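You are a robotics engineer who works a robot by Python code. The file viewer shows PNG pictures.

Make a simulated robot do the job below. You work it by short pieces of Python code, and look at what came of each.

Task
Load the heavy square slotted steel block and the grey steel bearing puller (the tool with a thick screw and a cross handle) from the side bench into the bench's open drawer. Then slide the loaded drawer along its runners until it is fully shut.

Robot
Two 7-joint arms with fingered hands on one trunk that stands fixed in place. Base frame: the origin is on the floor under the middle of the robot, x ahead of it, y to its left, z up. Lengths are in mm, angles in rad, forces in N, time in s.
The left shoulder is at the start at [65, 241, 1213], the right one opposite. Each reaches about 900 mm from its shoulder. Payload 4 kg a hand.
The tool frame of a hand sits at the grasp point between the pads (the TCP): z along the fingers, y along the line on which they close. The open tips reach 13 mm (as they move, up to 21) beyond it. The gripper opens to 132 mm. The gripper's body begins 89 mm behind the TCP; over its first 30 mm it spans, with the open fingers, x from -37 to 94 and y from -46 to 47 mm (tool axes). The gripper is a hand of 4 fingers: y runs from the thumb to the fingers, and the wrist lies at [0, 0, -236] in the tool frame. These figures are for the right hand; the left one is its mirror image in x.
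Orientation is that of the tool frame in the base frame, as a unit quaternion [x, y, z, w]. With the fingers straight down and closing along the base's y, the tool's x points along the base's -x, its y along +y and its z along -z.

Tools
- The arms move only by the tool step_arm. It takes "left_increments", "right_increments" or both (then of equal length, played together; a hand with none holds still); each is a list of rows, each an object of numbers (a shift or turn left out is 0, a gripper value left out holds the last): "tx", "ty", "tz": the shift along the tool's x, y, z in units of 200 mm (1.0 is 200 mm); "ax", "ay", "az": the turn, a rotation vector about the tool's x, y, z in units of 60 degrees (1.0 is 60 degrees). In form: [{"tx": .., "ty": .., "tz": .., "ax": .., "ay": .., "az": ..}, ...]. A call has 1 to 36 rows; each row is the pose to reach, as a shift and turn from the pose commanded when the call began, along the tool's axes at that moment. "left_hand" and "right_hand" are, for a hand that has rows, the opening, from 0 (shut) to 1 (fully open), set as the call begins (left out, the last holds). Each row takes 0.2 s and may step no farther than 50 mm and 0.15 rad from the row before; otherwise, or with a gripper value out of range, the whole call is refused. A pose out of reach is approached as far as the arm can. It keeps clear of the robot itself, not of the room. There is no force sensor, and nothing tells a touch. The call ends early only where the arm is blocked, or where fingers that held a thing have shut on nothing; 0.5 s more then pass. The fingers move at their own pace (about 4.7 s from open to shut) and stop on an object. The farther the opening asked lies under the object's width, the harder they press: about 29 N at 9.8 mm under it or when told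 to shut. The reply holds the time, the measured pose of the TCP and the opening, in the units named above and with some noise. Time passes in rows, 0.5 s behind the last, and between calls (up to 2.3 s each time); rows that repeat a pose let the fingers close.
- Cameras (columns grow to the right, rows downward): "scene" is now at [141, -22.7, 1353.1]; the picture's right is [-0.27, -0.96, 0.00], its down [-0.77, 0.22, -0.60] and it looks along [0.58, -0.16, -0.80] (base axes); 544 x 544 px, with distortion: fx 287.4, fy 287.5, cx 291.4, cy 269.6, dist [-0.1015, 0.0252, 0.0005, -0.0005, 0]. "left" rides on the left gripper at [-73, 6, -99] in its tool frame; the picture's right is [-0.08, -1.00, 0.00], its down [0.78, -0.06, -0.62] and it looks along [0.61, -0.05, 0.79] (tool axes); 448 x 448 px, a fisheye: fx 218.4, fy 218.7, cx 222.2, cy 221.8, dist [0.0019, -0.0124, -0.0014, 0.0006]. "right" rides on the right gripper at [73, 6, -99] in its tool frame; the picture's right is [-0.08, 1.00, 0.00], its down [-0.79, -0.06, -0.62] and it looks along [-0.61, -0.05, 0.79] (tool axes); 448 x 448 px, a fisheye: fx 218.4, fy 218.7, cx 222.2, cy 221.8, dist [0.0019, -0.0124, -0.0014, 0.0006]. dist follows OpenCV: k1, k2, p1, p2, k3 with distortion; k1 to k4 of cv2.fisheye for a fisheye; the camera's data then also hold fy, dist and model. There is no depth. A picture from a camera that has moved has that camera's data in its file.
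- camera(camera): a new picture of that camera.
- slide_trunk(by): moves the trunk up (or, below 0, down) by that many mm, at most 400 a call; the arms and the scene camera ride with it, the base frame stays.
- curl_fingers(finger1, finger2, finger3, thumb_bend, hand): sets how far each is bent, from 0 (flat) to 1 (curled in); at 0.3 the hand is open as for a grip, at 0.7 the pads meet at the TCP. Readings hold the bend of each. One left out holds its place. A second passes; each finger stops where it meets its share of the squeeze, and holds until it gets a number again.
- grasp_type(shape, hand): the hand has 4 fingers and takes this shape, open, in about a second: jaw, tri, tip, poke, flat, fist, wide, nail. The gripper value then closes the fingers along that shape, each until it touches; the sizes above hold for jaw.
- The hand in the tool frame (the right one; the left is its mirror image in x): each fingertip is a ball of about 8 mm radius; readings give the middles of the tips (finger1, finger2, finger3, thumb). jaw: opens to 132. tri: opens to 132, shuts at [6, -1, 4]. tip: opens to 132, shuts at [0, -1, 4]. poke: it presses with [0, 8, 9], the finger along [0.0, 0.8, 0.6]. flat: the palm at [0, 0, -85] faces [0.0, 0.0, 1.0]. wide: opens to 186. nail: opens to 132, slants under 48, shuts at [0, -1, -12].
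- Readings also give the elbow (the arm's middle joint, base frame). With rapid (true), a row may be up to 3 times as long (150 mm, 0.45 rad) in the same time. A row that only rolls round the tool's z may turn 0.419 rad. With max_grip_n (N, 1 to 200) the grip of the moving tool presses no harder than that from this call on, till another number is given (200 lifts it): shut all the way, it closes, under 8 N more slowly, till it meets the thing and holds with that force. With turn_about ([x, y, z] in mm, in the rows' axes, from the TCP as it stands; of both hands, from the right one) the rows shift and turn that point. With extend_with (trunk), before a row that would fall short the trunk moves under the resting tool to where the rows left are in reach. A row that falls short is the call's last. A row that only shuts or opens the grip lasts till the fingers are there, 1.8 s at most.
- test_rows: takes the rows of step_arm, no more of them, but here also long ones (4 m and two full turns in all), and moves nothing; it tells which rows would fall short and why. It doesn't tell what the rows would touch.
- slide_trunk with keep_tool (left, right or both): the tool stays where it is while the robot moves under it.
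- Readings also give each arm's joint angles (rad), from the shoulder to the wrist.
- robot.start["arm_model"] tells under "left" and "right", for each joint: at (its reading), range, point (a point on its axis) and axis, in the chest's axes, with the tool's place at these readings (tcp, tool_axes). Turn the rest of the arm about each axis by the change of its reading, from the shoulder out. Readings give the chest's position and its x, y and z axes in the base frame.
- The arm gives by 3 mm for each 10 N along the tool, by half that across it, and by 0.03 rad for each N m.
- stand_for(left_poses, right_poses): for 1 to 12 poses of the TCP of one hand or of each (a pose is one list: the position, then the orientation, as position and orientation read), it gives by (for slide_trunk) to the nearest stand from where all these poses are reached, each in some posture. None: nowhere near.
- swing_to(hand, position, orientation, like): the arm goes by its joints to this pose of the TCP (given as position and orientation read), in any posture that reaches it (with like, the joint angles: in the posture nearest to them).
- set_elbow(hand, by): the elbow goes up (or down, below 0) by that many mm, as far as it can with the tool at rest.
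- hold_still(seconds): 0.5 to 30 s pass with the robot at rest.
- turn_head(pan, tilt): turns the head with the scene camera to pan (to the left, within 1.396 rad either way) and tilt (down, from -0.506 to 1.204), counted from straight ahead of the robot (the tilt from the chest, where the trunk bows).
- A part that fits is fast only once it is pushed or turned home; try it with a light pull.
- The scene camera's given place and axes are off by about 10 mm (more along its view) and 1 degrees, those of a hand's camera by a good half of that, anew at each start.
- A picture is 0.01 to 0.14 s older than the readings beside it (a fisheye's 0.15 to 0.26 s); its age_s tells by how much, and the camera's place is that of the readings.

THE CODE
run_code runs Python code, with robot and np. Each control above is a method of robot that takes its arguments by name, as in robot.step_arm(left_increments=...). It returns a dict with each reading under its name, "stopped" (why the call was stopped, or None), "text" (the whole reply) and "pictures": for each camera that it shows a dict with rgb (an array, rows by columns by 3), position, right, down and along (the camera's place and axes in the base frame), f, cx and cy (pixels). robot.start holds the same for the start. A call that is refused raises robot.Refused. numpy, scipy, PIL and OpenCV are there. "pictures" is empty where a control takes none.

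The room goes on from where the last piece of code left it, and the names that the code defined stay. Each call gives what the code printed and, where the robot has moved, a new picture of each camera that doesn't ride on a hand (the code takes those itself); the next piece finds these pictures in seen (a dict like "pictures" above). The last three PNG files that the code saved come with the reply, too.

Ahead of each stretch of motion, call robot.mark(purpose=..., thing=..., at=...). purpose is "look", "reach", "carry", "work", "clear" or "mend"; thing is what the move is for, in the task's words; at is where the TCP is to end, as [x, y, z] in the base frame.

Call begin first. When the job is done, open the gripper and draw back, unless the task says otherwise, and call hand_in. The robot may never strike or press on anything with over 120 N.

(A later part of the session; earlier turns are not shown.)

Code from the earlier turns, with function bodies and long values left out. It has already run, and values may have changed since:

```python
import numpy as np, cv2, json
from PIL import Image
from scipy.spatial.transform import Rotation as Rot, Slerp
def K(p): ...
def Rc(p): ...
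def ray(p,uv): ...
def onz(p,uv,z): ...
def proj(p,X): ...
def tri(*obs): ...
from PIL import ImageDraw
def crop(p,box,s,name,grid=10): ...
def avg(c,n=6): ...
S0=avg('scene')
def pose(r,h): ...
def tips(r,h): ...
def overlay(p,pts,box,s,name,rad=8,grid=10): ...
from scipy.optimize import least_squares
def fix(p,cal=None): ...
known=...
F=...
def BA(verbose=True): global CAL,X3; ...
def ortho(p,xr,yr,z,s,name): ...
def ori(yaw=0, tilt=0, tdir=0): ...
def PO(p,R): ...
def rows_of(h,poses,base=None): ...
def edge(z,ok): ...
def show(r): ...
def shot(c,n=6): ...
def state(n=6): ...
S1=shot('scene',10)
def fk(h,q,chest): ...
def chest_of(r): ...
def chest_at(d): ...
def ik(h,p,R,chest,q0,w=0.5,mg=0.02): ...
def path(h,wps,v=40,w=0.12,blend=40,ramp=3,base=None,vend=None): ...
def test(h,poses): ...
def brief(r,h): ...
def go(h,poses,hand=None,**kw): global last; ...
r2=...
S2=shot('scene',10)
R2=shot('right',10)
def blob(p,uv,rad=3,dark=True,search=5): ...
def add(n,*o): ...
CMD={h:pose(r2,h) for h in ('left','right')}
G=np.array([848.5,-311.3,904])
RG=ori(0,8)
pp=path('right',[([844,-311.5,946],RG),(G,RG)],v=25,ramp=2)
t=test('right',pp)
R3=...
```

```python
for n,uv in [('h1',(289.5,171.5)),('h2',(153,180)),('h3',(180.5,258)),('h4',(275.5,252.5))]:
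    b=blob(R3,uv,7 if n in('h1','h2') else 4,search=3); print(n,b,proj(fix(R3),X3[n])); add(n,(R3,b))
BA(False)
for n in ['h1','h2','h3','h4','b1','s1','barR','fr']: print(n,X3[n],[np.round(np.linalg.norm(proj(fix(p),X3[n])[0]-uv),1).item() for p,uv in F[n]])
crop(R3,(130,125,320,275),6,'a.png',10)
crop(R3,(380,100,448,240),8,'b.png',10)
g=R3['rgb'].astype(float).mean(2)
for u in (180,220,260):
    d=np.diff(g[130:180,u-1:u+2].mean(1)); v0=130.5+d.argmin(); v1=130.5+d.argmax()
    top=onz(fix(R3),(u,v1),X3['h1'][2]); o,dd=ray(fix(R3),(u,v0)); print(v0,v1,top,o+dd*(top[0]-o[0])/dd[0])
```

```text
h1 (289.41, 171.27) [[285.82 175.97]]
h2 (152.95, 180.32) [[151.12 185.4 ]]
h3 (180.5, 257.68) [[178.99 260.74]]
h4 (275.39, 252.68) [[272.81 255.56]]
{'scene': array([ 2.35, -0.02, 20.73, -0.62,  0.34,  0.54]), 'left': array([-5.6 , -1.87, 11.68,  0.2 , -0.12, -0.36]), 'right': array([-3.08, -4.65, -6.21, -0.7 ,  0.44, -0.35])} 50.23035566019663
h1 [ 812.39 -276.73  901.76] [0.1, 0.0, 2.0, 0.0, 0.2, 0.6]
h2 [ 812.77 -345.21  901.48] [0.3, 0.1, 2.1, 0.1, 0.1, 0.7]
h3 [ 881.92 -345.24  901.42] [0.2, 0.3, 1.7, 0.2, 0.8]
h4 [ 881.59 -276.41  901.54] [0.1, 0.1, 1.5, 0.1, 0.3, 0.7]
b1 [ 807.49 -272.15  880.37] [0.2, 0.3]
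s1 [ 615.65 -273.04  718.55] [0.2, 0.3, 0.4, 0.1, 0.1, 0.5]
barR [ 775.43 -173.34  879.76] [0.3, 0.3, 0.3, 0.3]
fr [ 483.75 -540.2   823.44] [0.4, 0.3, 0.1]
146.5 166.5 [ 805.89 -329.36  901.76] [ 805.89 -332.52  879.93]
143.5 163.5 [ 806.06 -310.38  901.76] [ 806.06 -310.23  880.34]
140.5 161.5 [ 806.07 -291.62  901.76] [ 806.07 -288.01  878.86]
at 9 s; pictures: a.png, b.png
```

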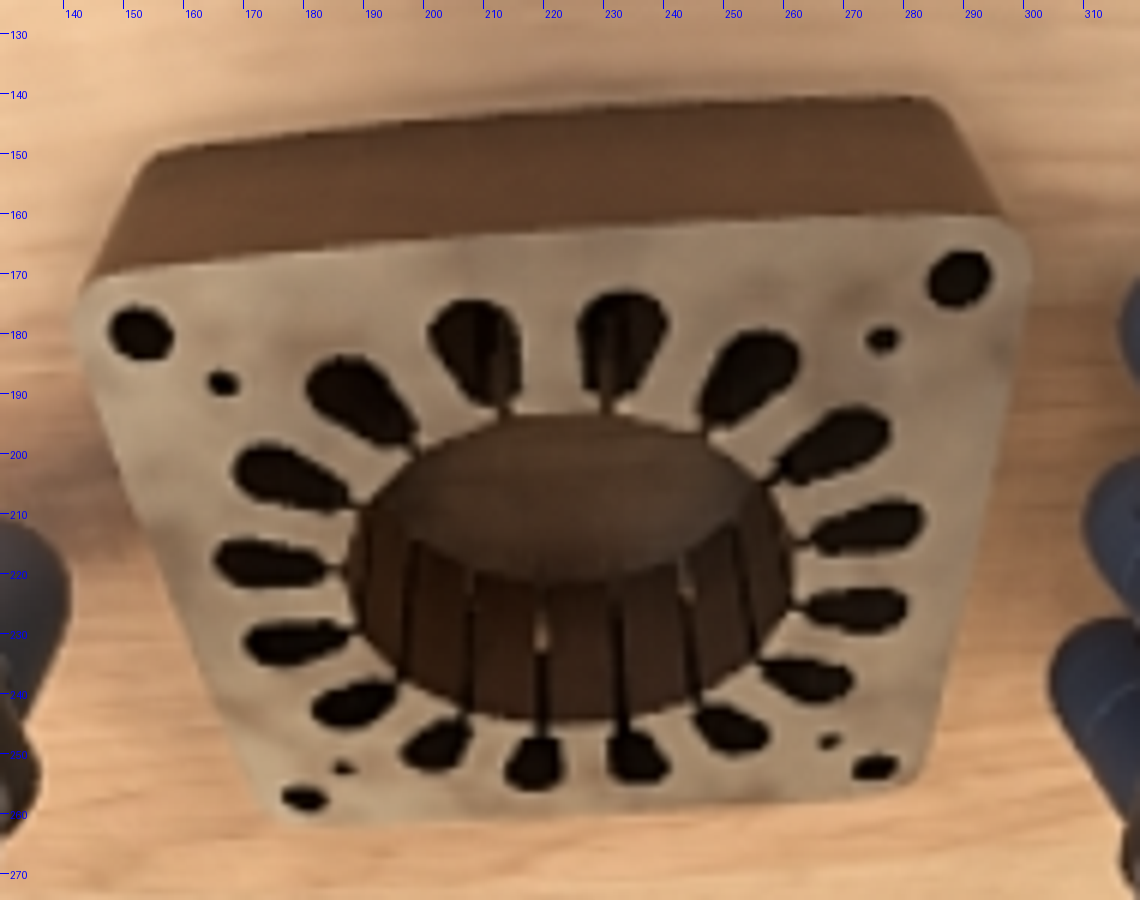

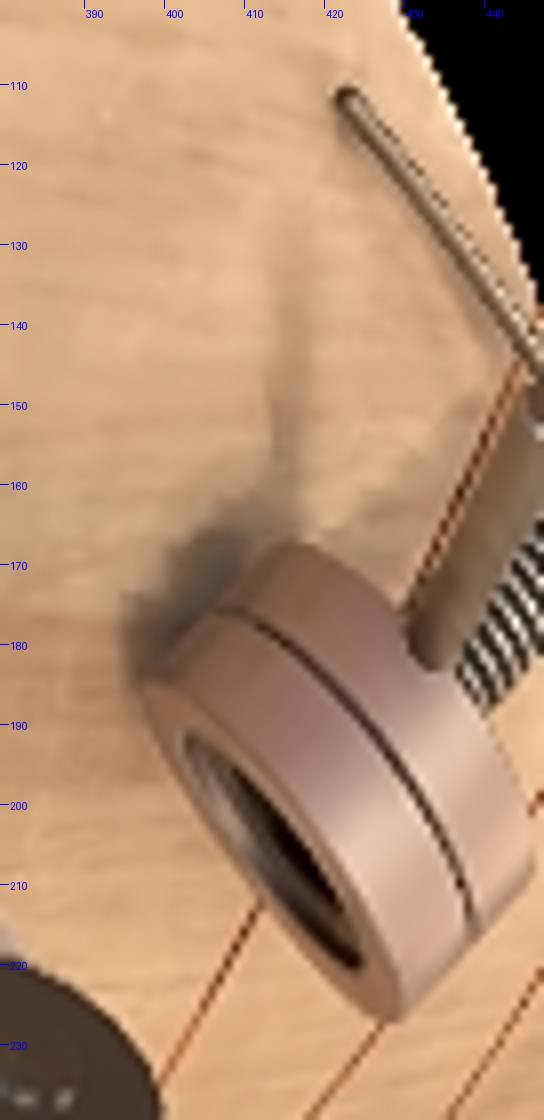

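```python
G=np.array([847,-310.6,899]); 
robot.mark(purpose='reach',thing='heavy square slotted steel block',at=G.tolist())
r4=go('right',[(G,RG)]*7,hand=0); print(r4['right_fingertips'])
S4=shot('scene');R4=shot('right')
Image.fromarray(R4['rgb']).resize((896,896),Image.LANCZOS).save('a.png')
overlay(fix(S4),tips(r4,'right'),(290,40,430,130),7,'b.png')
```

```text
t 11.2 stopped None | pos [ 846.2 -309.2  897.4] err [-0.8  1.4 -1.6] rot err deg [-0.46  0.32  0.03] | grip 75.5 [0.48, 0.48, 0.48, 0.47] | q [2.621, 0.4, 0.892, 0.754, 2.178, 1.421, 1.782] elbow [501.3, -353.1, 1116.1] chest [179.9, 0.3, 1012.0]
 tips [[823.1, -264.1, 890.1], [846.5, -264.4, 893.1], [869.3, -263.7, 896.8], [846.5, -358.5, 894.4]]
[[23.9, 45.1, 4.5], [0.3, 44.8, 4.7], [-22.8, 45.5, 4.0], [0.1, -49.3, 2.6]]
at 11 s; pictures: scene, a.png, b.png
```

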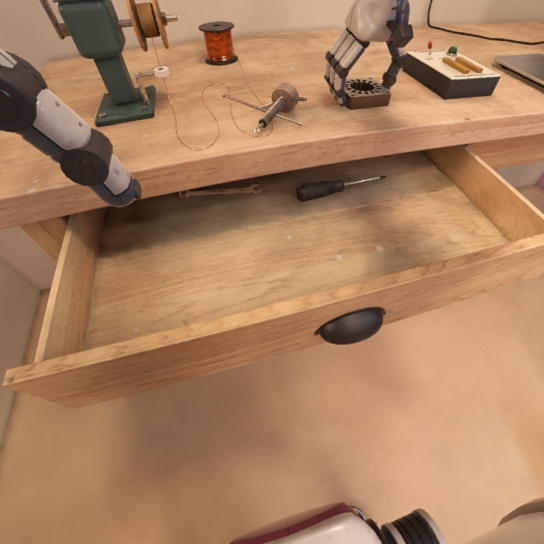

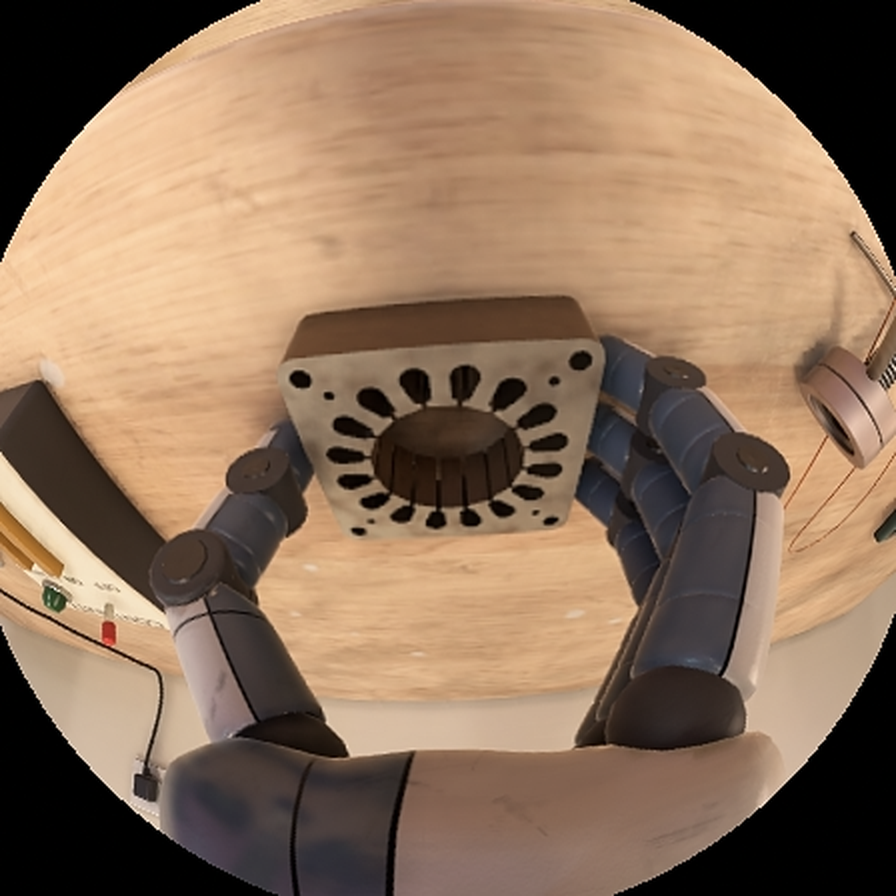

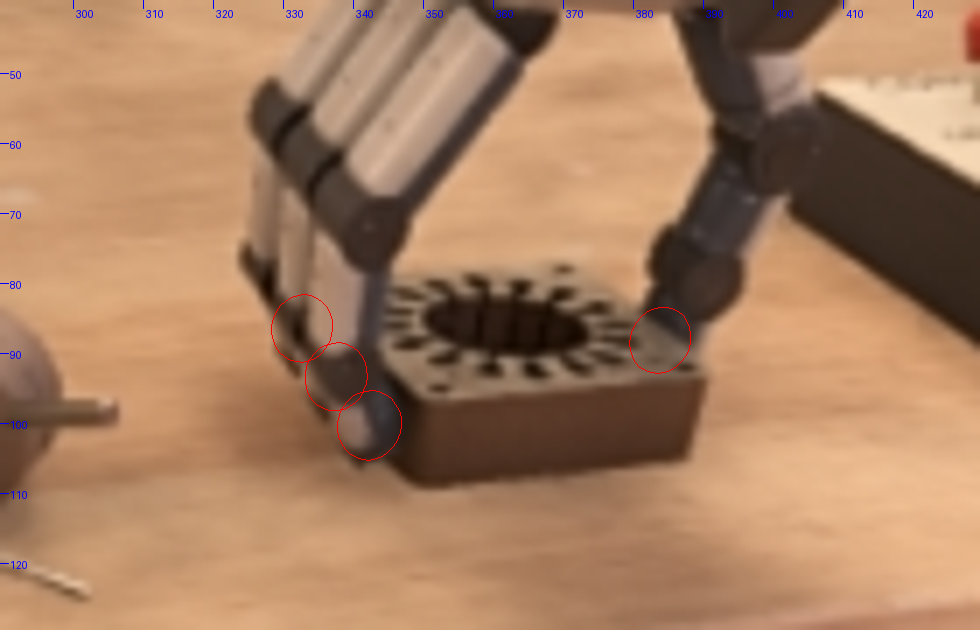

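```python
PB=np.array([650,-335,738.])
full=path('right',[([843,-311,930],RG),([655,-335,935],RG),(PB,RG)],v=30); print(test('right',full))
robot.mark(purpose='carry',thing='heavy square slotted steel block',at=PB.tolist())
pp=path('right',[([845,-310.6,922],RG),([815,-314,932],RG)],v=14,ramp=2)
r5=go('right',pp); print(r5['right_fingertips'])
S5=shot('scene');R5=shot('right')
Image.fromarray(R5['rgb']).resize((896,896),Image.LANCZOS).save('a.png')
overlay(fix(S5),tips(r5,'right'),(290,40,430,130),7,'b.png')
```

```text
every row is in reach
right fingertips at the last pose, as now bent (base frame): [[627.0, -289.0, 729.0], [650.0, -289.0, 732.0], [673.0, -289.0, 735.0], [650.0, -383.0, 733.0]]
t 12.8 stopped None | pos [ 815.1 -314.6  929.7] err [ 0.1 -0.6 -2.3] rot err deg [-0.24  0.2  -0.1 ] | grip 73.7 [0.48, 0.48, 0.48, 0.48] | q [2.747, 0.49, 0.881, 0.962, 2.157, 1.428, 1.866] elbow [473.6, -383.7, 1149.6] chest [180.5, -0.2, 1011.8]
 tips [[793.0, -270.0, 921.1], [815.8, -270.6, 925.5], [838.8, -270.5, 926.9], [815.2, -362.6, 927.1]]
[[23.0, 44.6, 5.7], [-0.2, 44.0, 4.4], [-23.2, 44.0, 6.2], [0.3, -48.0, 2.4]]
at 13 s; pictures: scene, a.png, b.png
```

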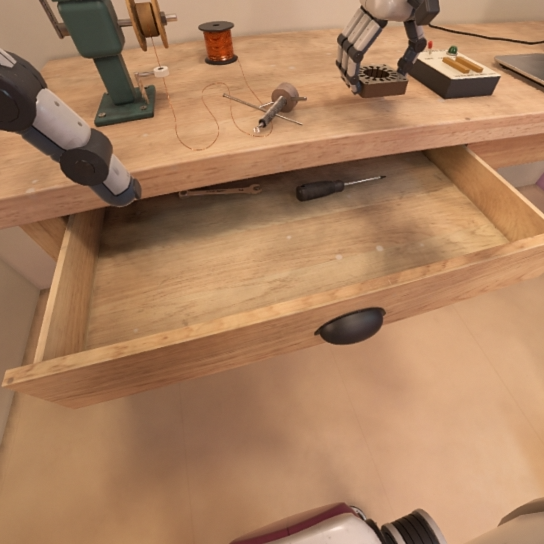

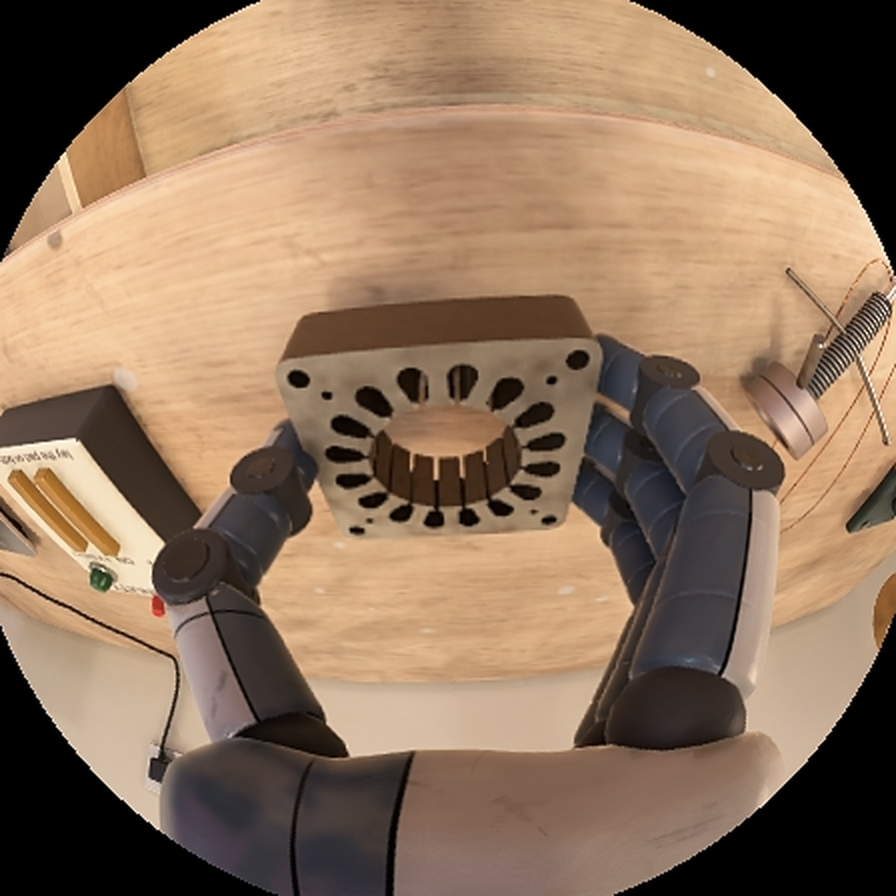

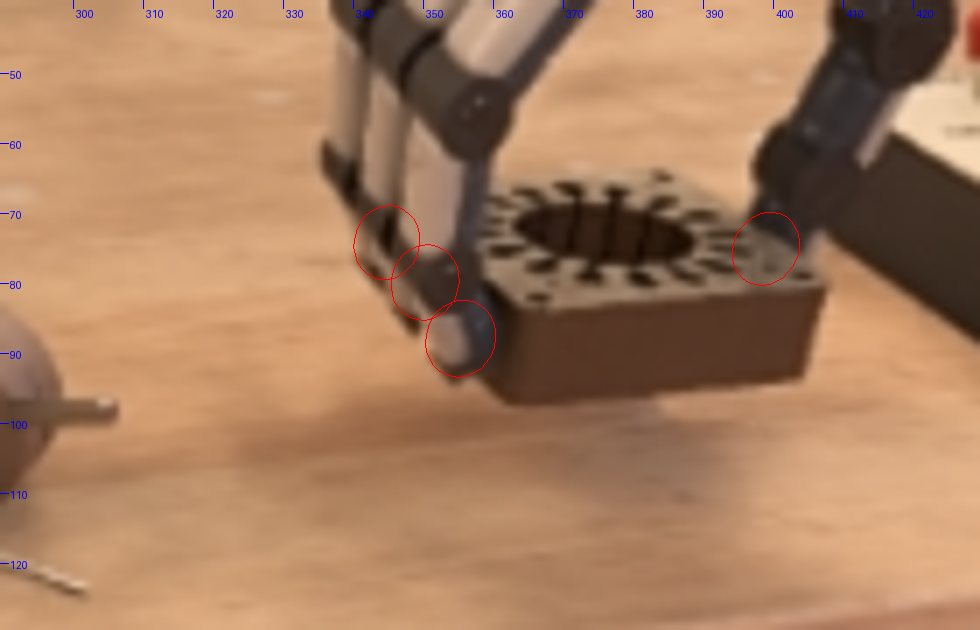

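```python
PB=np.array([650,-335,737.5])
pp=path('right',[([652,-335,932],RG),(PB,RG)],v=30,ramp=4); print(len(pp),[p.round().tolist() for p,_ in pp])
t=test('right',pp); print(t)
if t.startswith('every'):
    robot.mark(purpose='carry',thing='heavy square slotted steel block',at=PB.tolist())
    r6=go('right',pp); print(r6['right_fingertips'])
    S6=shot('scene');R6=shot('right')
    Image.fromarray(R6['rgb']).resize((896,896),Image.LANCZOS).save('a.png')
    overlay(fix(S6),tips(r6,'right'),(330,180,470,270),7,'b.png')
```

```text
16 [[811.0, -315.0, 932.0], [799.0, -316.0, 932.0], [781.0, -318.0, 932.0], [756.0, -322.0, 932.0], [726.0, -325.0, 932.0], [698.0, -329.0, 931.0], [676.0, -332.0, 923.0], [661.0, -334.0, 908.0], [653.0, -335.0, 886.0], [651.0, -335.0, 857.0], [651.0, -335.0, 827.0], [651.0, -335.0, 797.0], [650.0, -335.0, 772.0], [650.0, -335.0, 753.0], [650.0, -335.0, 742.0], [650.0, -335.0, 738.0]]
every row is in reach
right fingertips at the last pose, as now bent (base frame): [[627.0, -290.0, 728.0], [650.0, -290.0, 731.0], [673.0, -290.0, 734.0], [650.0, -382.0, 733.0]]
t 16.4 stopped None | pos [ 650.8 -332.7  737.4] err [ 0.8  2.3 -0.1] rot err deg [-0.35  0.32 -0.09] | grip 73.7 [0.48, 0.48, 0.48, 0.48] | q [2.45, 1.08, 1.14, 1.895, 1.539, 1.253, 2.375] elbow [377.5, -532.4, 1038.8] chest [178.2, -1.1, 1012.9]
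 tips [[628.7, -288.1, 728.9], [651.5, -288.7, 733.3], [674.5, -288.6, 734.6], [650.9, -380.7, 734.7]]
[[23.0, 44.6, 5.7], [-0.2, 44.0, 4.4], [-23.2, 44.0, 6.2], [0.3, -48.0, 2.4]]
at 16 s; pictures: scene, a.png, b.png
```

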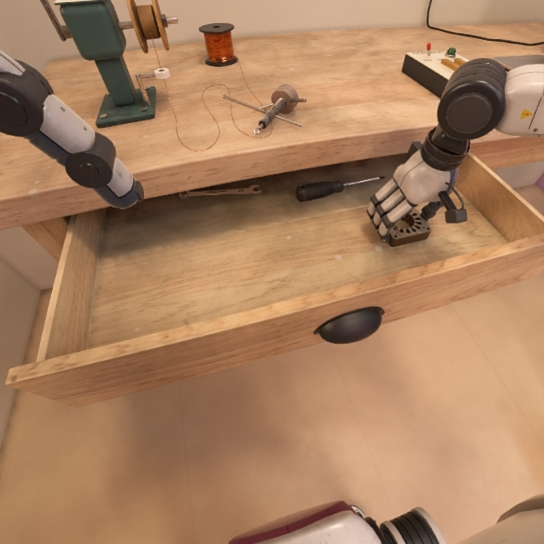

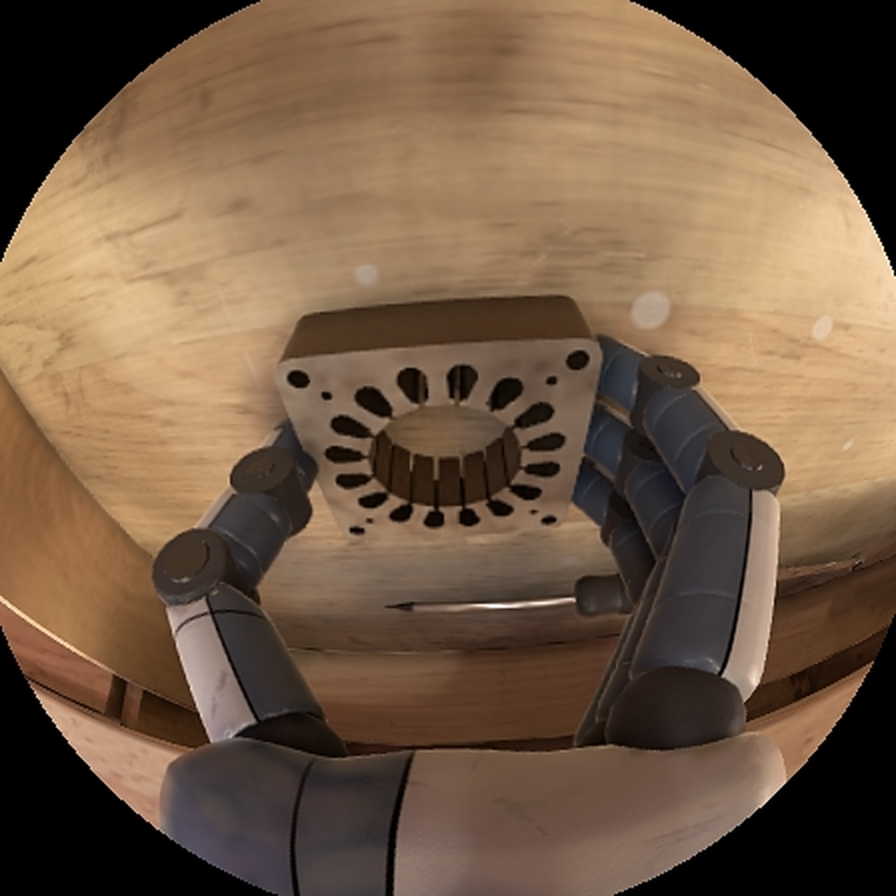

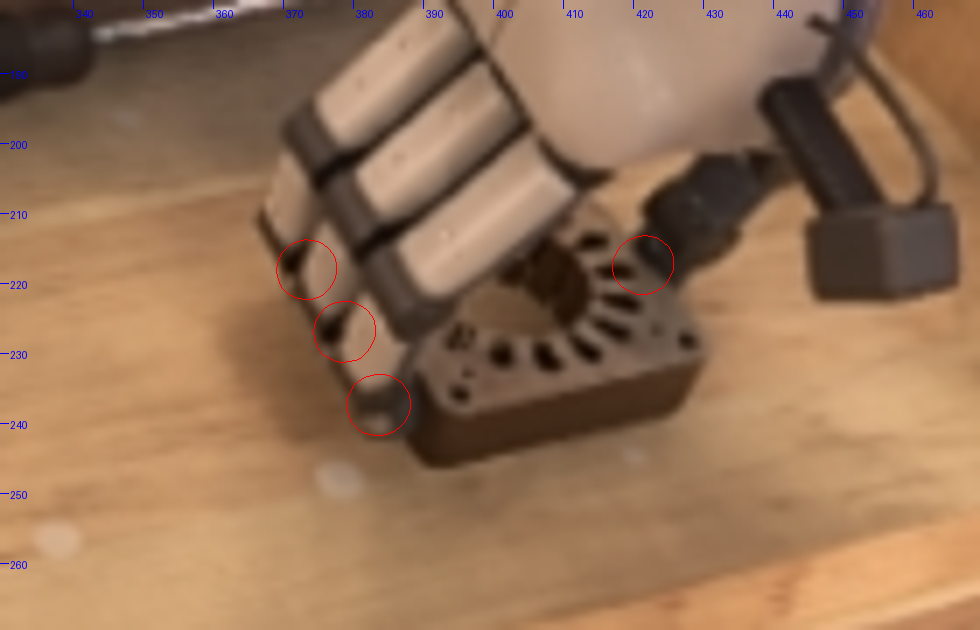

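```python
obs={'s1':blob(R6,(325,155),12,False,3),'s5':blob(R6,(183,137),8,False,3),'s2':blob(R6,(411,163),7,False,3),'s3':blob(R6,(423.5,222),3,False,3)}
for z in (714,716,718,720):
    Q={n:onz(fix(R6),uv,z) for n,uv in obs.items()}
    print(z,{n:(Q[n]-X3[n])[:2] for n in Q})
# block in tool frame
p6,Rr6=pose(r6,'right'); p4,Rr4=pose(r4,'right')
for c in [(806,-270),(888,-270),(806,-352),(888,-352)]: print(p6+Rr6.apply(Rr4.inv().apply(np.array([*c,879.5])-p4)))
crop(R5,(365,120,448,240),9,'a.png',5)
S5b=S2
```

```text
714 {'s1': array([3.35, 3.05]), 's5': array([ 2.68, -2.1 ]), 's2': array([4.02, 8.53]), 's3': array([ 6.73, 13.22])}
716 {'s1': array([2.22, 1.97]), 's5': array([ 1.82, -1.69]), 's2': array([2.86, 5.96]), 's3': array([4.29, 9.32])}
718 {'s1': array([1.09, 0.88]), 's5': array([ 0.96, -1.28]), 's2': array([1.69, 3.39]), 's3': array([1.84, 5.42])}
720 {'s1': array([-0.03, -0.2 ]), 's5': array([ 0.1 , -0.87]), 's2': array([0.53, 0.82]), 's3': array([-0.6 ,  1.52])}
[ 610.53 -293.61  719.42]
[ 692.53 -293.46  719.42]
[ 610.68 -375.61  719.59]
[ 692.68 -375.46  719.59]
at 16 s; pictures: a.png
```

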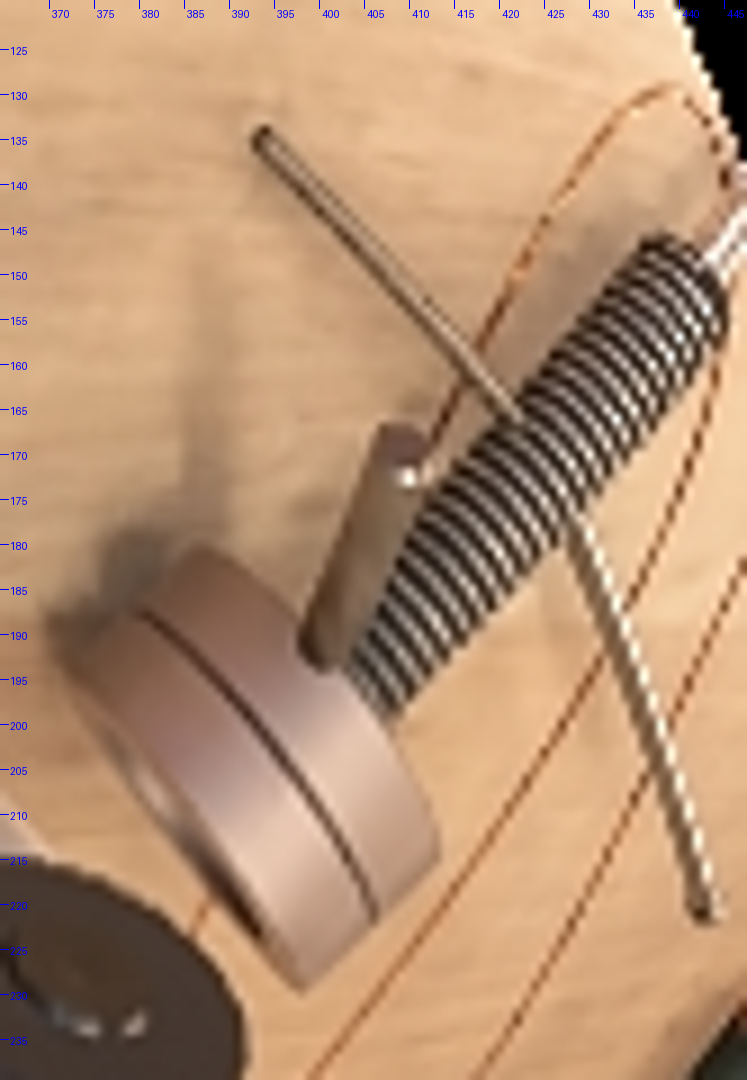

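```python
add('barR',(R5,(393.8,135)),(R3,(422.8,111.8)))
add('barL',(R5,(443,220.7)))
add('pinR',(R5,(409,169.5)))
add('pinRb',(R5,(400,191.5)),(R3,(433,180)),(S2,(290,100.5)))
BA(False)
for n in ['barR','barL','pinR','pinRb','pinL','ball','send']: print(n,X3[n],[np.round(np.linalg.norm(proj(fix(p),X3[n])[0]-uv),1).item() for p,uv in F[n]])
def circ(c,a,r,n=72):
    u=np.cross(a,[0,0,1.]);u/=np.linalg.norm(u);v=np.cross(u,a); t=np.linspace(0,2*np.pi,n)
    return c+r*(np.outer(np.cos(t),u)+np.outer(np.sin(t),v))
sil=[(fix(R5),[(386,180),(393,183.7),(410,203.5),(413.4,213.5),(406,222),(398,229.8),(391,223),(380,209.3),(372,196),(370.5,191),(378,186)]),
(fix(R3),[(416,167),(425,171.5),(443,196),(446.5,208),(438,217.5),(429,227.3),(420,222.5),(407,206.5),(398,190),(397,184.5),(406,176)]),
(fix(S2),[(285,84.5),(293,88),(297.3,96),(296,104.5),(291,111.5),(286,113.7),(270.7,99),(273,93),(279,86.7)])]
def hubpts(x):
    a=np.array([np.cos(x[3])*np.cos(x[4]),np.sin(x[3])*np.cos(x[4]),np.sin(x[4])])
    return np.vstack([circ(x[:3]+a*x[6]/2,a,x[5]),circ(x[:3]-a*x[6]/2,a,x[5])]),a
from scipy.spatial import ConvexHull
def hres(x):
    Pn,a=hubpts(x); r=[]
    for p,uv in sil:
        E=ConvexHull(proj(p,Pn)).equations; r+=list((np.array(uv)@E[:,:2].T+E[:,2]).max(1))
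    r+=list(np.cross(X3['ball']-x[:3],a)); return r
s=least_squares(hres,[828,-160,900,np.radians(136),-0.1,21,20],diff_step=1e-5); hx=s.x; HP,AX=hubpts(hx); HC=hx[:3]
print(HC,np.degrees(hx[3:5]),hx[5:],s.fun)
U=np.cross(AX,[0,0,1.]);U/=np.linalg.norm(U); AH=np.cross([0,0,1.],U)
print('U',U,'AH',AH)
for n in ['barR','barL','pinR','pinRb','pinL','ball','send']: print(n,np.array([(X3[n]-HC)@AH,(X3[n]-HC)@U,X3[n][2]]))
wire=[onz(fix(R5),uv,879.5) for uv in [(386,224),(412,170),(417.5,158),(425,144),(433,132),(439,129),(445,140),(444,162),(439,178),(427,200),(415,218),(400,238)]]
for w in wire: print('wire',w,np.array([(w-HC)@AH,(w-HC)@U]))
```

```text
{'scene': array([ 2.78, -0.19, 20.72, -0.64,  0.3 ,  0.53]), 'left': array([-5.61, -1.93, 11.67,  0.16, -0.12, -0.35]), 'right': array([-2.74, -4.58, -6.47, -0.66,  0.45, -0.34])} 59.9355863355006
barR [ 773.34 -173.16  881.09] [0.3, 0.4, 0.1, 1.3, 0.4, 0.8]
barL [849.71 -61.82 913.32] [0.3, 0.3, 0.4, 0.7, 0.2]
pinR [ 783.73 -181.54  917.39] [0.3, 0.3, 0.2, 0.7, 0.4]
pinRb [ 811.73 -166.76  907.03] [0.8, 0.9, 0.7]
pinL [ 854.11 -118.95  882.56] [0.2, 0.4, 0.2]
ball [761.17 -96.81 890.21] [0.4, 0.2, 0.2, 0.1]
send [ 775.27 -108.74  891.94] [0.1, 0.2, 0.0, 0.2]
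[ 831.62 -162.15  901.89] [137.04  -6.86] [21.01 20.46] [-0.63 -0.7   0.37 -0.13  0.3   0.52  0.31  0.71  0.04  2.22  0.61 -0.01  0.37 -0.1   0.48 -0.33 -0.21 -0.24  0.01 -0.52 -0.11 -0.7  -0.16 -0.03 -0.53 -0.94
 -0.21 -0.72  0.11 -0.23 -0.11  0.1   0.07 -0.2 ]
U [ 0.68  0.73 -0.  ] AH [-0.73  0.68  0.  ]
barR [ 35.15 -47.78 881.09]
barL [ 55.14  85.75 913.32]
pinR [ 21.84 -46.83 917.39]
pinRb [ 11.42 -16.93 907.03]
pinL [ 12.99  46.95 882.56]
ball [ 96.09  -0.21 890.21]
send [ 77.64   0.68 891.94]
wire [ 885.62 -125.1   879.5 ] [-14.26  63.92]
wire [ 807.48 -127.39  879.5 ] [41.36  8.98]
wire [ 792.96 -126.38  879.5 ] [52.67 -0.18]
wire [ 776.3  -122.52  879.5 ] [67.5 -8.7]
wire [ 761.59 -115.62  879.5 ] [ 82.96 -13.68]
wire [ 756.32 -106.44  879.5 ] [ 93.07 -10.55]
wire [765.62 -87.48 879.5 ] [99.2   9.66]
wire [791.69 -71.17 879.5 ] [91.23 39.36]
wire [813.95 -66.07 879.5 ] [78.42 58.27]
wire [848.23 -67.68 879.5 ] [52.23 80.45]
wire [879.39 -71.16 879.5 ] [27.06 99.14]
wire [918.67 -75.78 879.5 ] [ -4.83 122.53]
at 16 s; pictures: none, as the robot has not moved
```

```python
RP=Rot.from_rotvec(AX*np.radians(0))*ori(-43,7,-43)
print(RP.as_matrix().T,AX)
RP=RP*Rot.from_rotvec([-np.radians(4),0,0]); print(RP.as_matrix().T)
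GP=HC+AX*1.0-RP.apply([0,-1,3.0]); PRE=GP-RP.apply([0,0,48]); print(GP,PRE)
wps=[([649,-334,790],RG),([662,-290,950],ori(-8,8,-8)),(PRE,RP)]
pp=[CMD['right']]*3+path('right',wps,v=38,ramp=3); print(len(pp),test('right',pp))
for yaw in (0,20,35):
    RD=Rot.from_euler('z',43+yaw,degrees=True)*RP
    print(yaw,test('right',wps+[(GP,RP),(GP+[-5,0,45],RP),([645,-150,950],RD),([645,-150,745],RD)]))
q=np.array(r6['right_joint angles'])
for p,R in pp[3::2]+[(GP,RP)]:
    q,e=ik('right',p,R,chest_of(r6),q); print(p,q,round(e,1))
```

```text
[[-0.73  0.68 -0.12]
 [ 0.68  0.73  0.  ]
 [ 0.09 -0.08 -0.99]] [-0.73  0.68 -0.12]
[[-0.73  0.68 -0.12]
 [ 0.67  0.74  0.07]
 [ 0.14 -0.03 -0.99]]
[ 831.16 -160.65  904.81] [ 824.61 -159.11  952.34]
18 every row is in reach
right fingertips at the last pose, as now bent (base frame): [[838.0, -111.0, 947.0], [855.0, -126.0, 949.0], [872.0, -142.0, 952.0], [793.0, -194.0, 945.0]]
0 every row is in reach
right fingertips at the last pose, as now bent (base frame): [[622.0, -105.0, 740.0], [644.0, -105.0, 743.0], [667.0, -105.0, 745.0], [645.0, -196.0, 738.0]]
20 every row is in reach
right fingertips at the last pose, as now bent (base frame): [[608.0, -115.0, 740.0], [629.0, -107.0, 743.0], [651.0, -99.0, 745.0], [661.0, -193.0, 738.0]]
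35 every row is in reach
right fingertips at the last pose, as now bent (base frame): [[600.0, -126.0, 740.0], [619.0, -112.0, 743.0], [638.0, -99.0, 746.0], [672.0, -187.0, 738.0]]
[ 649.88 -334.88  743.84] [2.45 1.08 1.15 1.9  1.53 1.27 2.38] 0.0
[ 650.41 -330.49  788.54] [2.49 1.09 1.24 1.91 1.59 1.38 2.39] 0.0
[ 654.55 -315.22  858.3 ] [2.54 1.04 1.37 1.87 1.67 1.54 2.44] 0.0
[ 664.11 -294.09  922.42] [2.59 0.94 1.48 1.77 1.74 1.68 2.53] 0.0
[ 700.56 -259.06  950.09] [2.6  0.78 1.48 1.58 1.76 1.7  2.66] 0.0
[ 756.48 -213.95  951.36] [2.61 0.56 1.41 1.31 1.79 1.65 2.8 ] 0.0
[ 806.27 -173.88  952.07] [2.6  0.33 1.31 0.97 1.86 1.61 2.86] 0.0
[ 824.61 -159.11  952.34] [2.56 0.23 1.35 0.79 1.83 1.64 2.86] 0.0
[ 831.16 -160.65  904.81] [2.51 0.25 1.28 0.85 1.84 1.54 2.88] 0.0
at 16 s; pictures: scene
```

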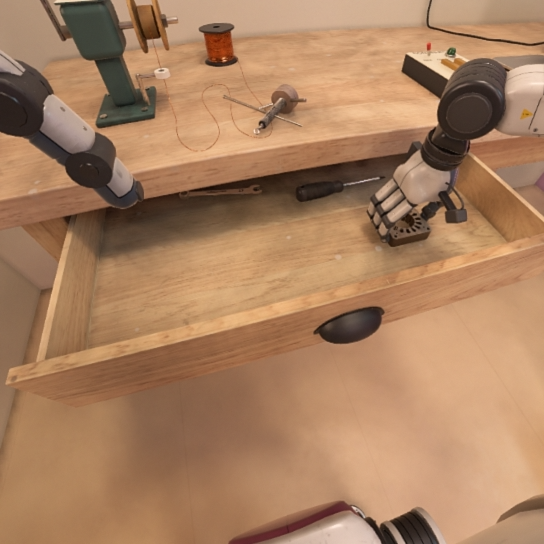

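```python
robot.mark(purpose='clear',thing='heavy square slotted steel block',at=[649,-334,790])
r=go('right',[CMD['right']]*4+path('right',[([649,-334,790],RG)],v=25,ramp=2),hand=0.76)
if r['stopped'] is None and r['right_grip_width']>92:
    robot.mark(purpose='reach',thing='grey steel bearing puller',at=GP.round().tolist())
    pp=path('right',[([658,-290,952],ori(-8,8,-8)),(PRE,RP)],v=38,ramp=3); t=test('right',pp); print(t)
    if t.startswith('every'):
        r7=go('right',pp,hand=0.52); print(r7['right_fingertips'])
        S7=shot('scene');R7=shot('right')
        Image.fromarray(R7['rgb']).resize((896,896),Image.LANCZOS).save('a.png')
        overlay(fix(S7),tips(r7,'right'),(210,20,350,150),7,'b.png')
```

```text
t 19.6 stopped None | pos [ 648.4 -332.9  788.7] err [-0.6  1.1 -1.3] rot err deg [-0.34  0.32  0.02] | grip 100.3 [0.4, 0.4, 0.4, 0.4] | q [2.543, 1.087, 1.176, 1.904, 1.613, 1.354, 2.361] elbow [371.3, -533.3, 1056.1] chest [178.5, -1.1, 1012.6]
 tips [[626.9, -275.3, 779.5], [649.7, -275.3, 782.9], [672.4, -274.7, 785.5], [648.3, -393.3, 785.4]]
every row is in reach
right fingertips at the last pose, as now bent (base frame): [[847.0, -101.0, 946.0], [864.0, -116.0, 949.0], [881.0, -132.0, 952.0], [785.0, -203.0, 944.0]]
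t 22.7 stopped None | pos [ 821.9 -159.6  951.7] err [-2.71 -0.49 -0.64] rot err deg [0.06 0.41 0.15] | grip 68.0 [0.49, 0.49, 0.5, 0.49] | q [2.597, 0.227, 1.253, 0.806, 1.92, 1.602, 2.854] elbow [509.1, -288.7, 1130.6] chest [178.4, -1.4, 1012.7]
 tips [[834.3, -113.2, 947.0], [851.0, -129.6, 949.4], [867.4, -144.3, 951.8], [793.4, -191.2, 944.2]]
[[23.0, 42.1, 5.0], [-0.5, 41.5, 5.2], [-22.6, 42.0, 5.4], [0.1, -43.0, 4.6]]
at 23 s; pictures: scene, a.png, b.png
```

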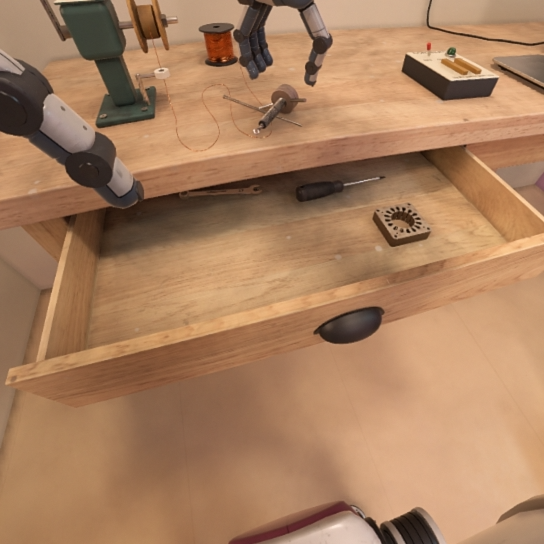

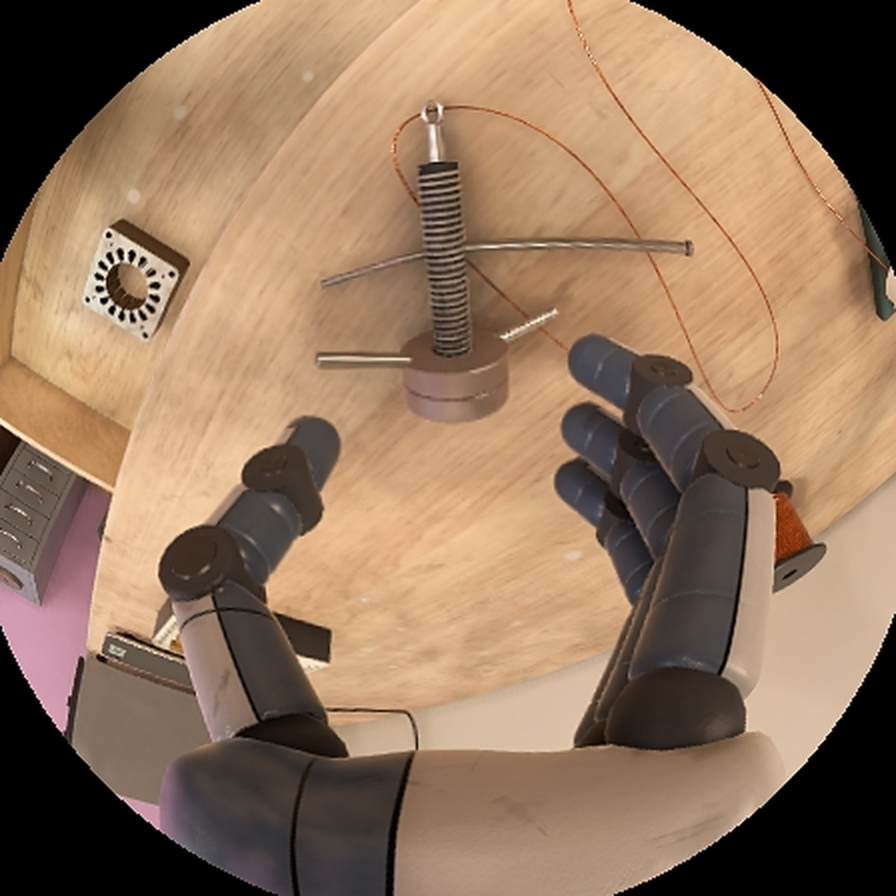

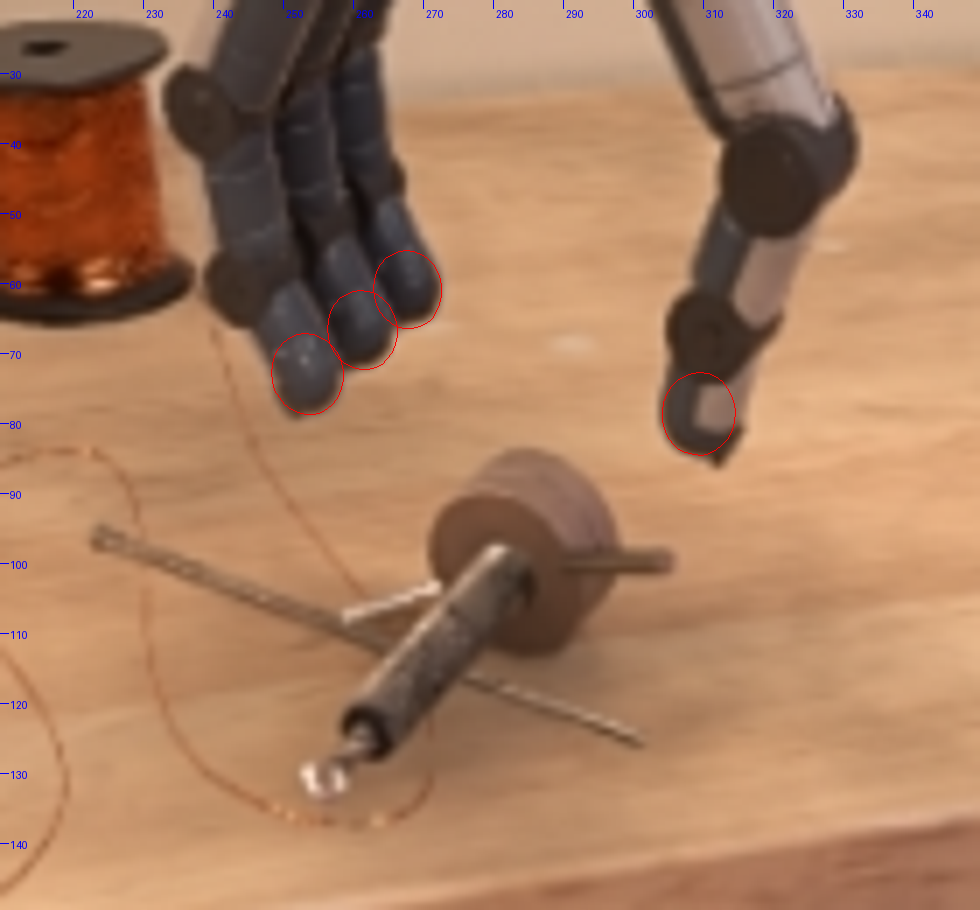

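```python
box=(145,40,355,225);s_=5
im=overlay(fix(R7),[X3[n] for n in ['barR','barL','pinR','pinRb','pinL','ball','send']],box,s_,'a.png',rad=2.5)
d=ImageDraw.Draw(im)
for c in (HP[:72],HP[72:]): d.line([((u-box[0]+.5)*s_,(w-box[1]+.5)*s_) for u,w in proj(fix(R7),c)],fill='lime')
im.save('a.png')
for n,uv in [('barR',(161,141)),('barL',(345.5,123.5)),('pinR',(158.5,179.5)),('pinL',(278,156)),('ball',(215.5,55.5))]:
    X,e=tri(*[(fix(p),w) for p,w in F[n] if p is not S0 and p is not S1],(fix(R7),uv),(fix(R7),uv),(fix(R7),uv)); print(n,X,e,np.array([(X-HC)@AH,(X-HC)@U]),onz(fix(R7),uv,X3[n][2])-X3[n])
```

```text
barR [ 773.5 -173.4  881.2] [0.4, 1.2, 0.4, 0.8, 0.0, 0.0, 0.0] [ 34.87 -47.84] [ 0.19 -0.32  0.  ]
barL [849.4 -62.5 913.6] [0.8, 0.9, 0.3, 0.2, 0.2, 0.2] [54.91 85.04] [-0.15 -0.78  0.  ]
pinR [ 783.7 -181.5  917.5] [0.3, 0.7, 0.3, 0.1, 0.1, 0.1] [ 21.88 -46.82] [-0.17 -0.05  0.  ]
pinL [ 855.2 -119.9  882.1] [1.1, 0.4, 0.4, 0.4] [11.54 46.99] [ 0.66 -1.29  0.  ]
ball [760.9 -97.  890.5] [0.3, 0.3, 0.1, 0.1, 0.1] [96.16 -0.52] [-0.38 -0.26  0.  ]
at 23 s; pictures: a.png
```

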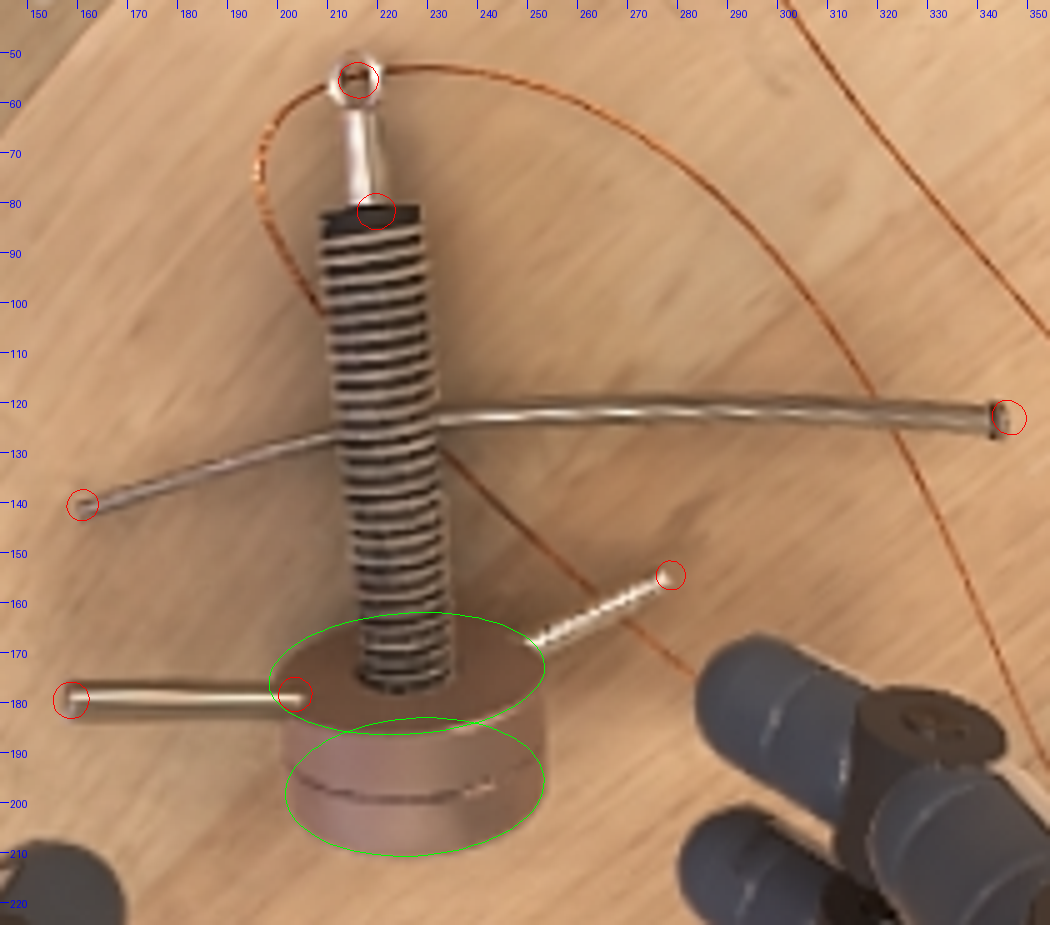

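```python
GPc=GP+np.array([2.3,0.5,0.8])
robot.mark(purpose='reach',thing='grey steel bearing puller',at=GPc.round().tolist())
r8=go('right',path('right',[(GPc,RP)],v=16,ramp=2))
def su(X): return np.array([[(x-HC)@AX,(x-HC)@U,(x-HC)@np.cross(U,AX)] for x in X])
print(su(tips(r8,'right')))
S8=shot('scene');R8=shot('right')
Image.fromarray(R8['rgb']).resize((896,896),Image.LANCZOS).save('a.png')
overlay(fix(S8),tips(r8,'right'),(210,20,350,150),7,'b.png')
```

```text
t 23.9 stopped None | pos [ 835.  -161.1  903.2] err [ 1.54 -0.95 -2.41] rot err deg [0.06 0.41 0.15] | grip 68.0 [0.49, 0.49, 0.5, 0.49] | q [2.527, 0.236, 1.232, 0.826, 1.895, 1.524, 2.861] elbow [520.6, -293.2, 1110.9] chest [178.6, -1.2, 1012.6]
 tips [[847.4, -114.7, 898.5], [864.1, -131.1, 900.9], [880.5, -145.8, 903.3], [806.5, -192.7, 895.7]]
[[ 20.99  45.48  -0.89]
 [ -2.5   44.83  -1.25]
 [-24.6   45.28  -1.52]
 [ -1.64 -39.51  -6.45]]
at 24 s; pictures: scene, a.png, b.png
```

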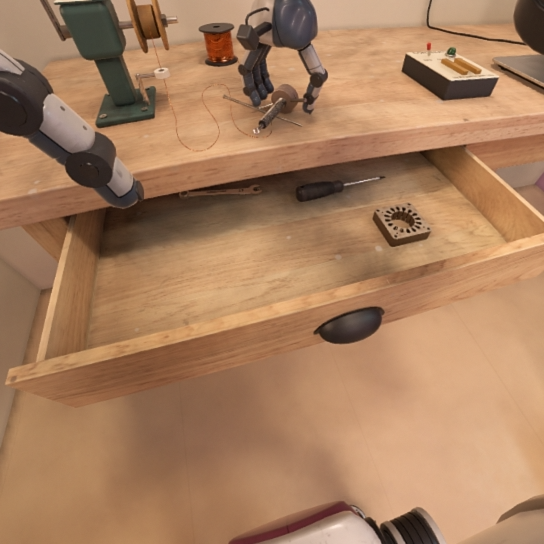

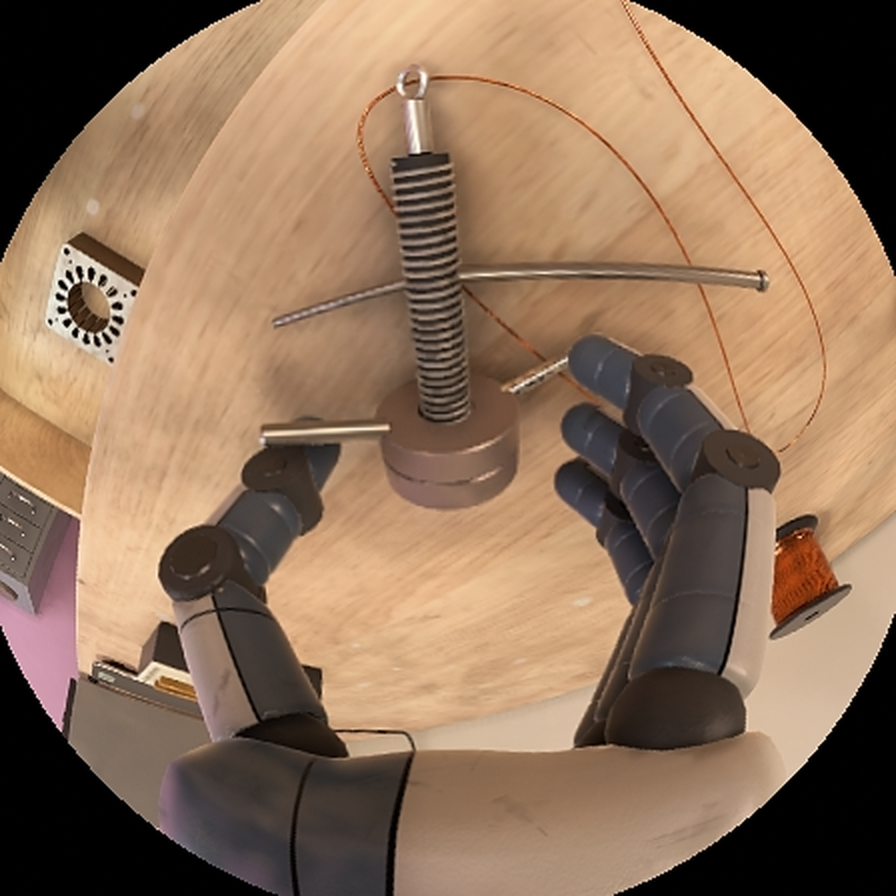

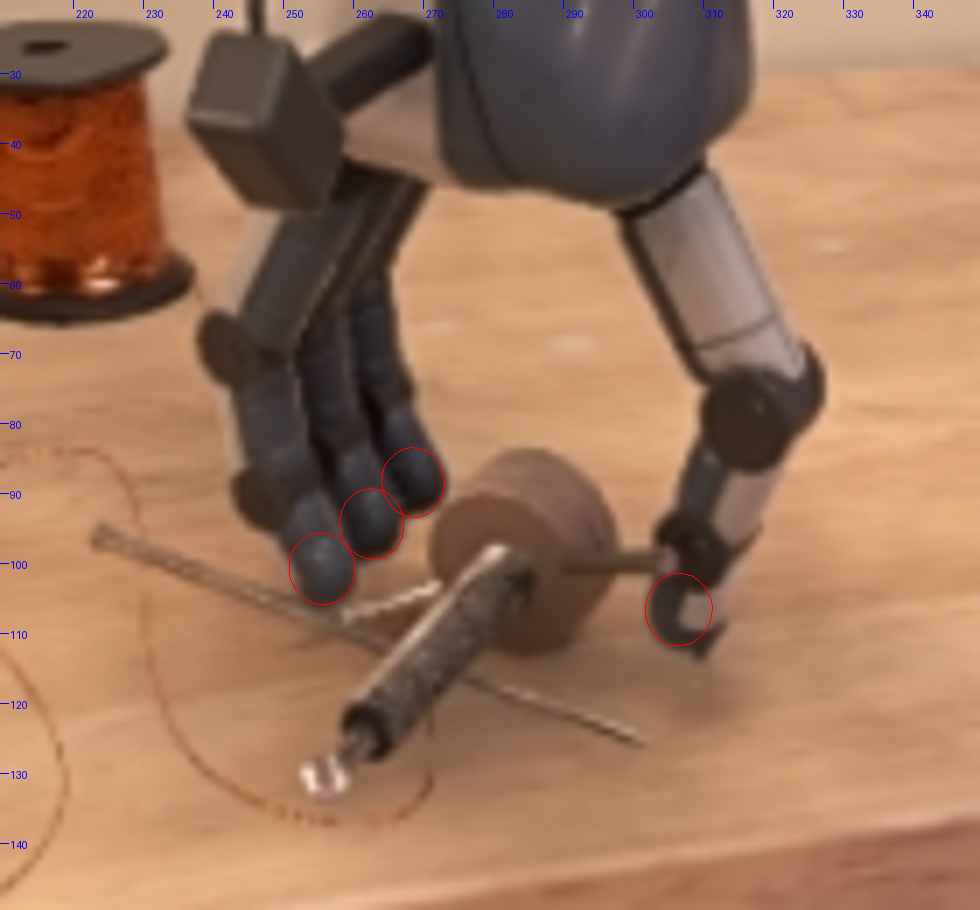

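```python
GPd=GPc+AX*3.0-U*1.5+np.array([0,0,1.5])
robot.mark(purpose='reach',thing='grey steel bearing puller',at=GPd.round().tolist())
r9=go('right',[(GPd,RP)]*9,hand=0)
print(su(tips(r9,'right')),r9['right_fingertips'])
S9=shot('scene');R9=shot('right')
Image.fromarray(R9['rgb']).resize((896,896),Image.LANCZOS).save('a.png')
overlay(fix(S9),tips(r9,'right'),(210,20,350,150),7,'b.png')
```

```text
t 26.2 stopped None | pos [ 830.1 -158.4  904.9] err [-0.16  0.81 -1.85] rot err deg [-0.1   0.35  0.06] | grip 29.5 [0.66, 0.57, 0.67, 0.58] | q [2.536, 0.248, 1.234, 0.857, 1.895, 1.52, 2.88] elbow [519.0, -298.8, 1108.7] chest [178.5, -1.2, 1012.6]
 tips [[824.1, -131.2, 897.8], [851.0, -136.0, 902.2], [856.1, -164.4, 903.9], [810.4, -180.0, 898.9]]
[[ 26.89  17.49  -0.87]
 [  3.56  32.38   0.71]
 [-19.51  15.08  -0.31]
 [  3.74 -27.54  -2.58]] [[23.6, 15.4, 5.5], [0.3, 30.4, 4.9], [-22.8, 13.1, 4.6], [0.4, -29.6, 3.9]]
at 26 s; pictures: scene, a.png, b.png
```

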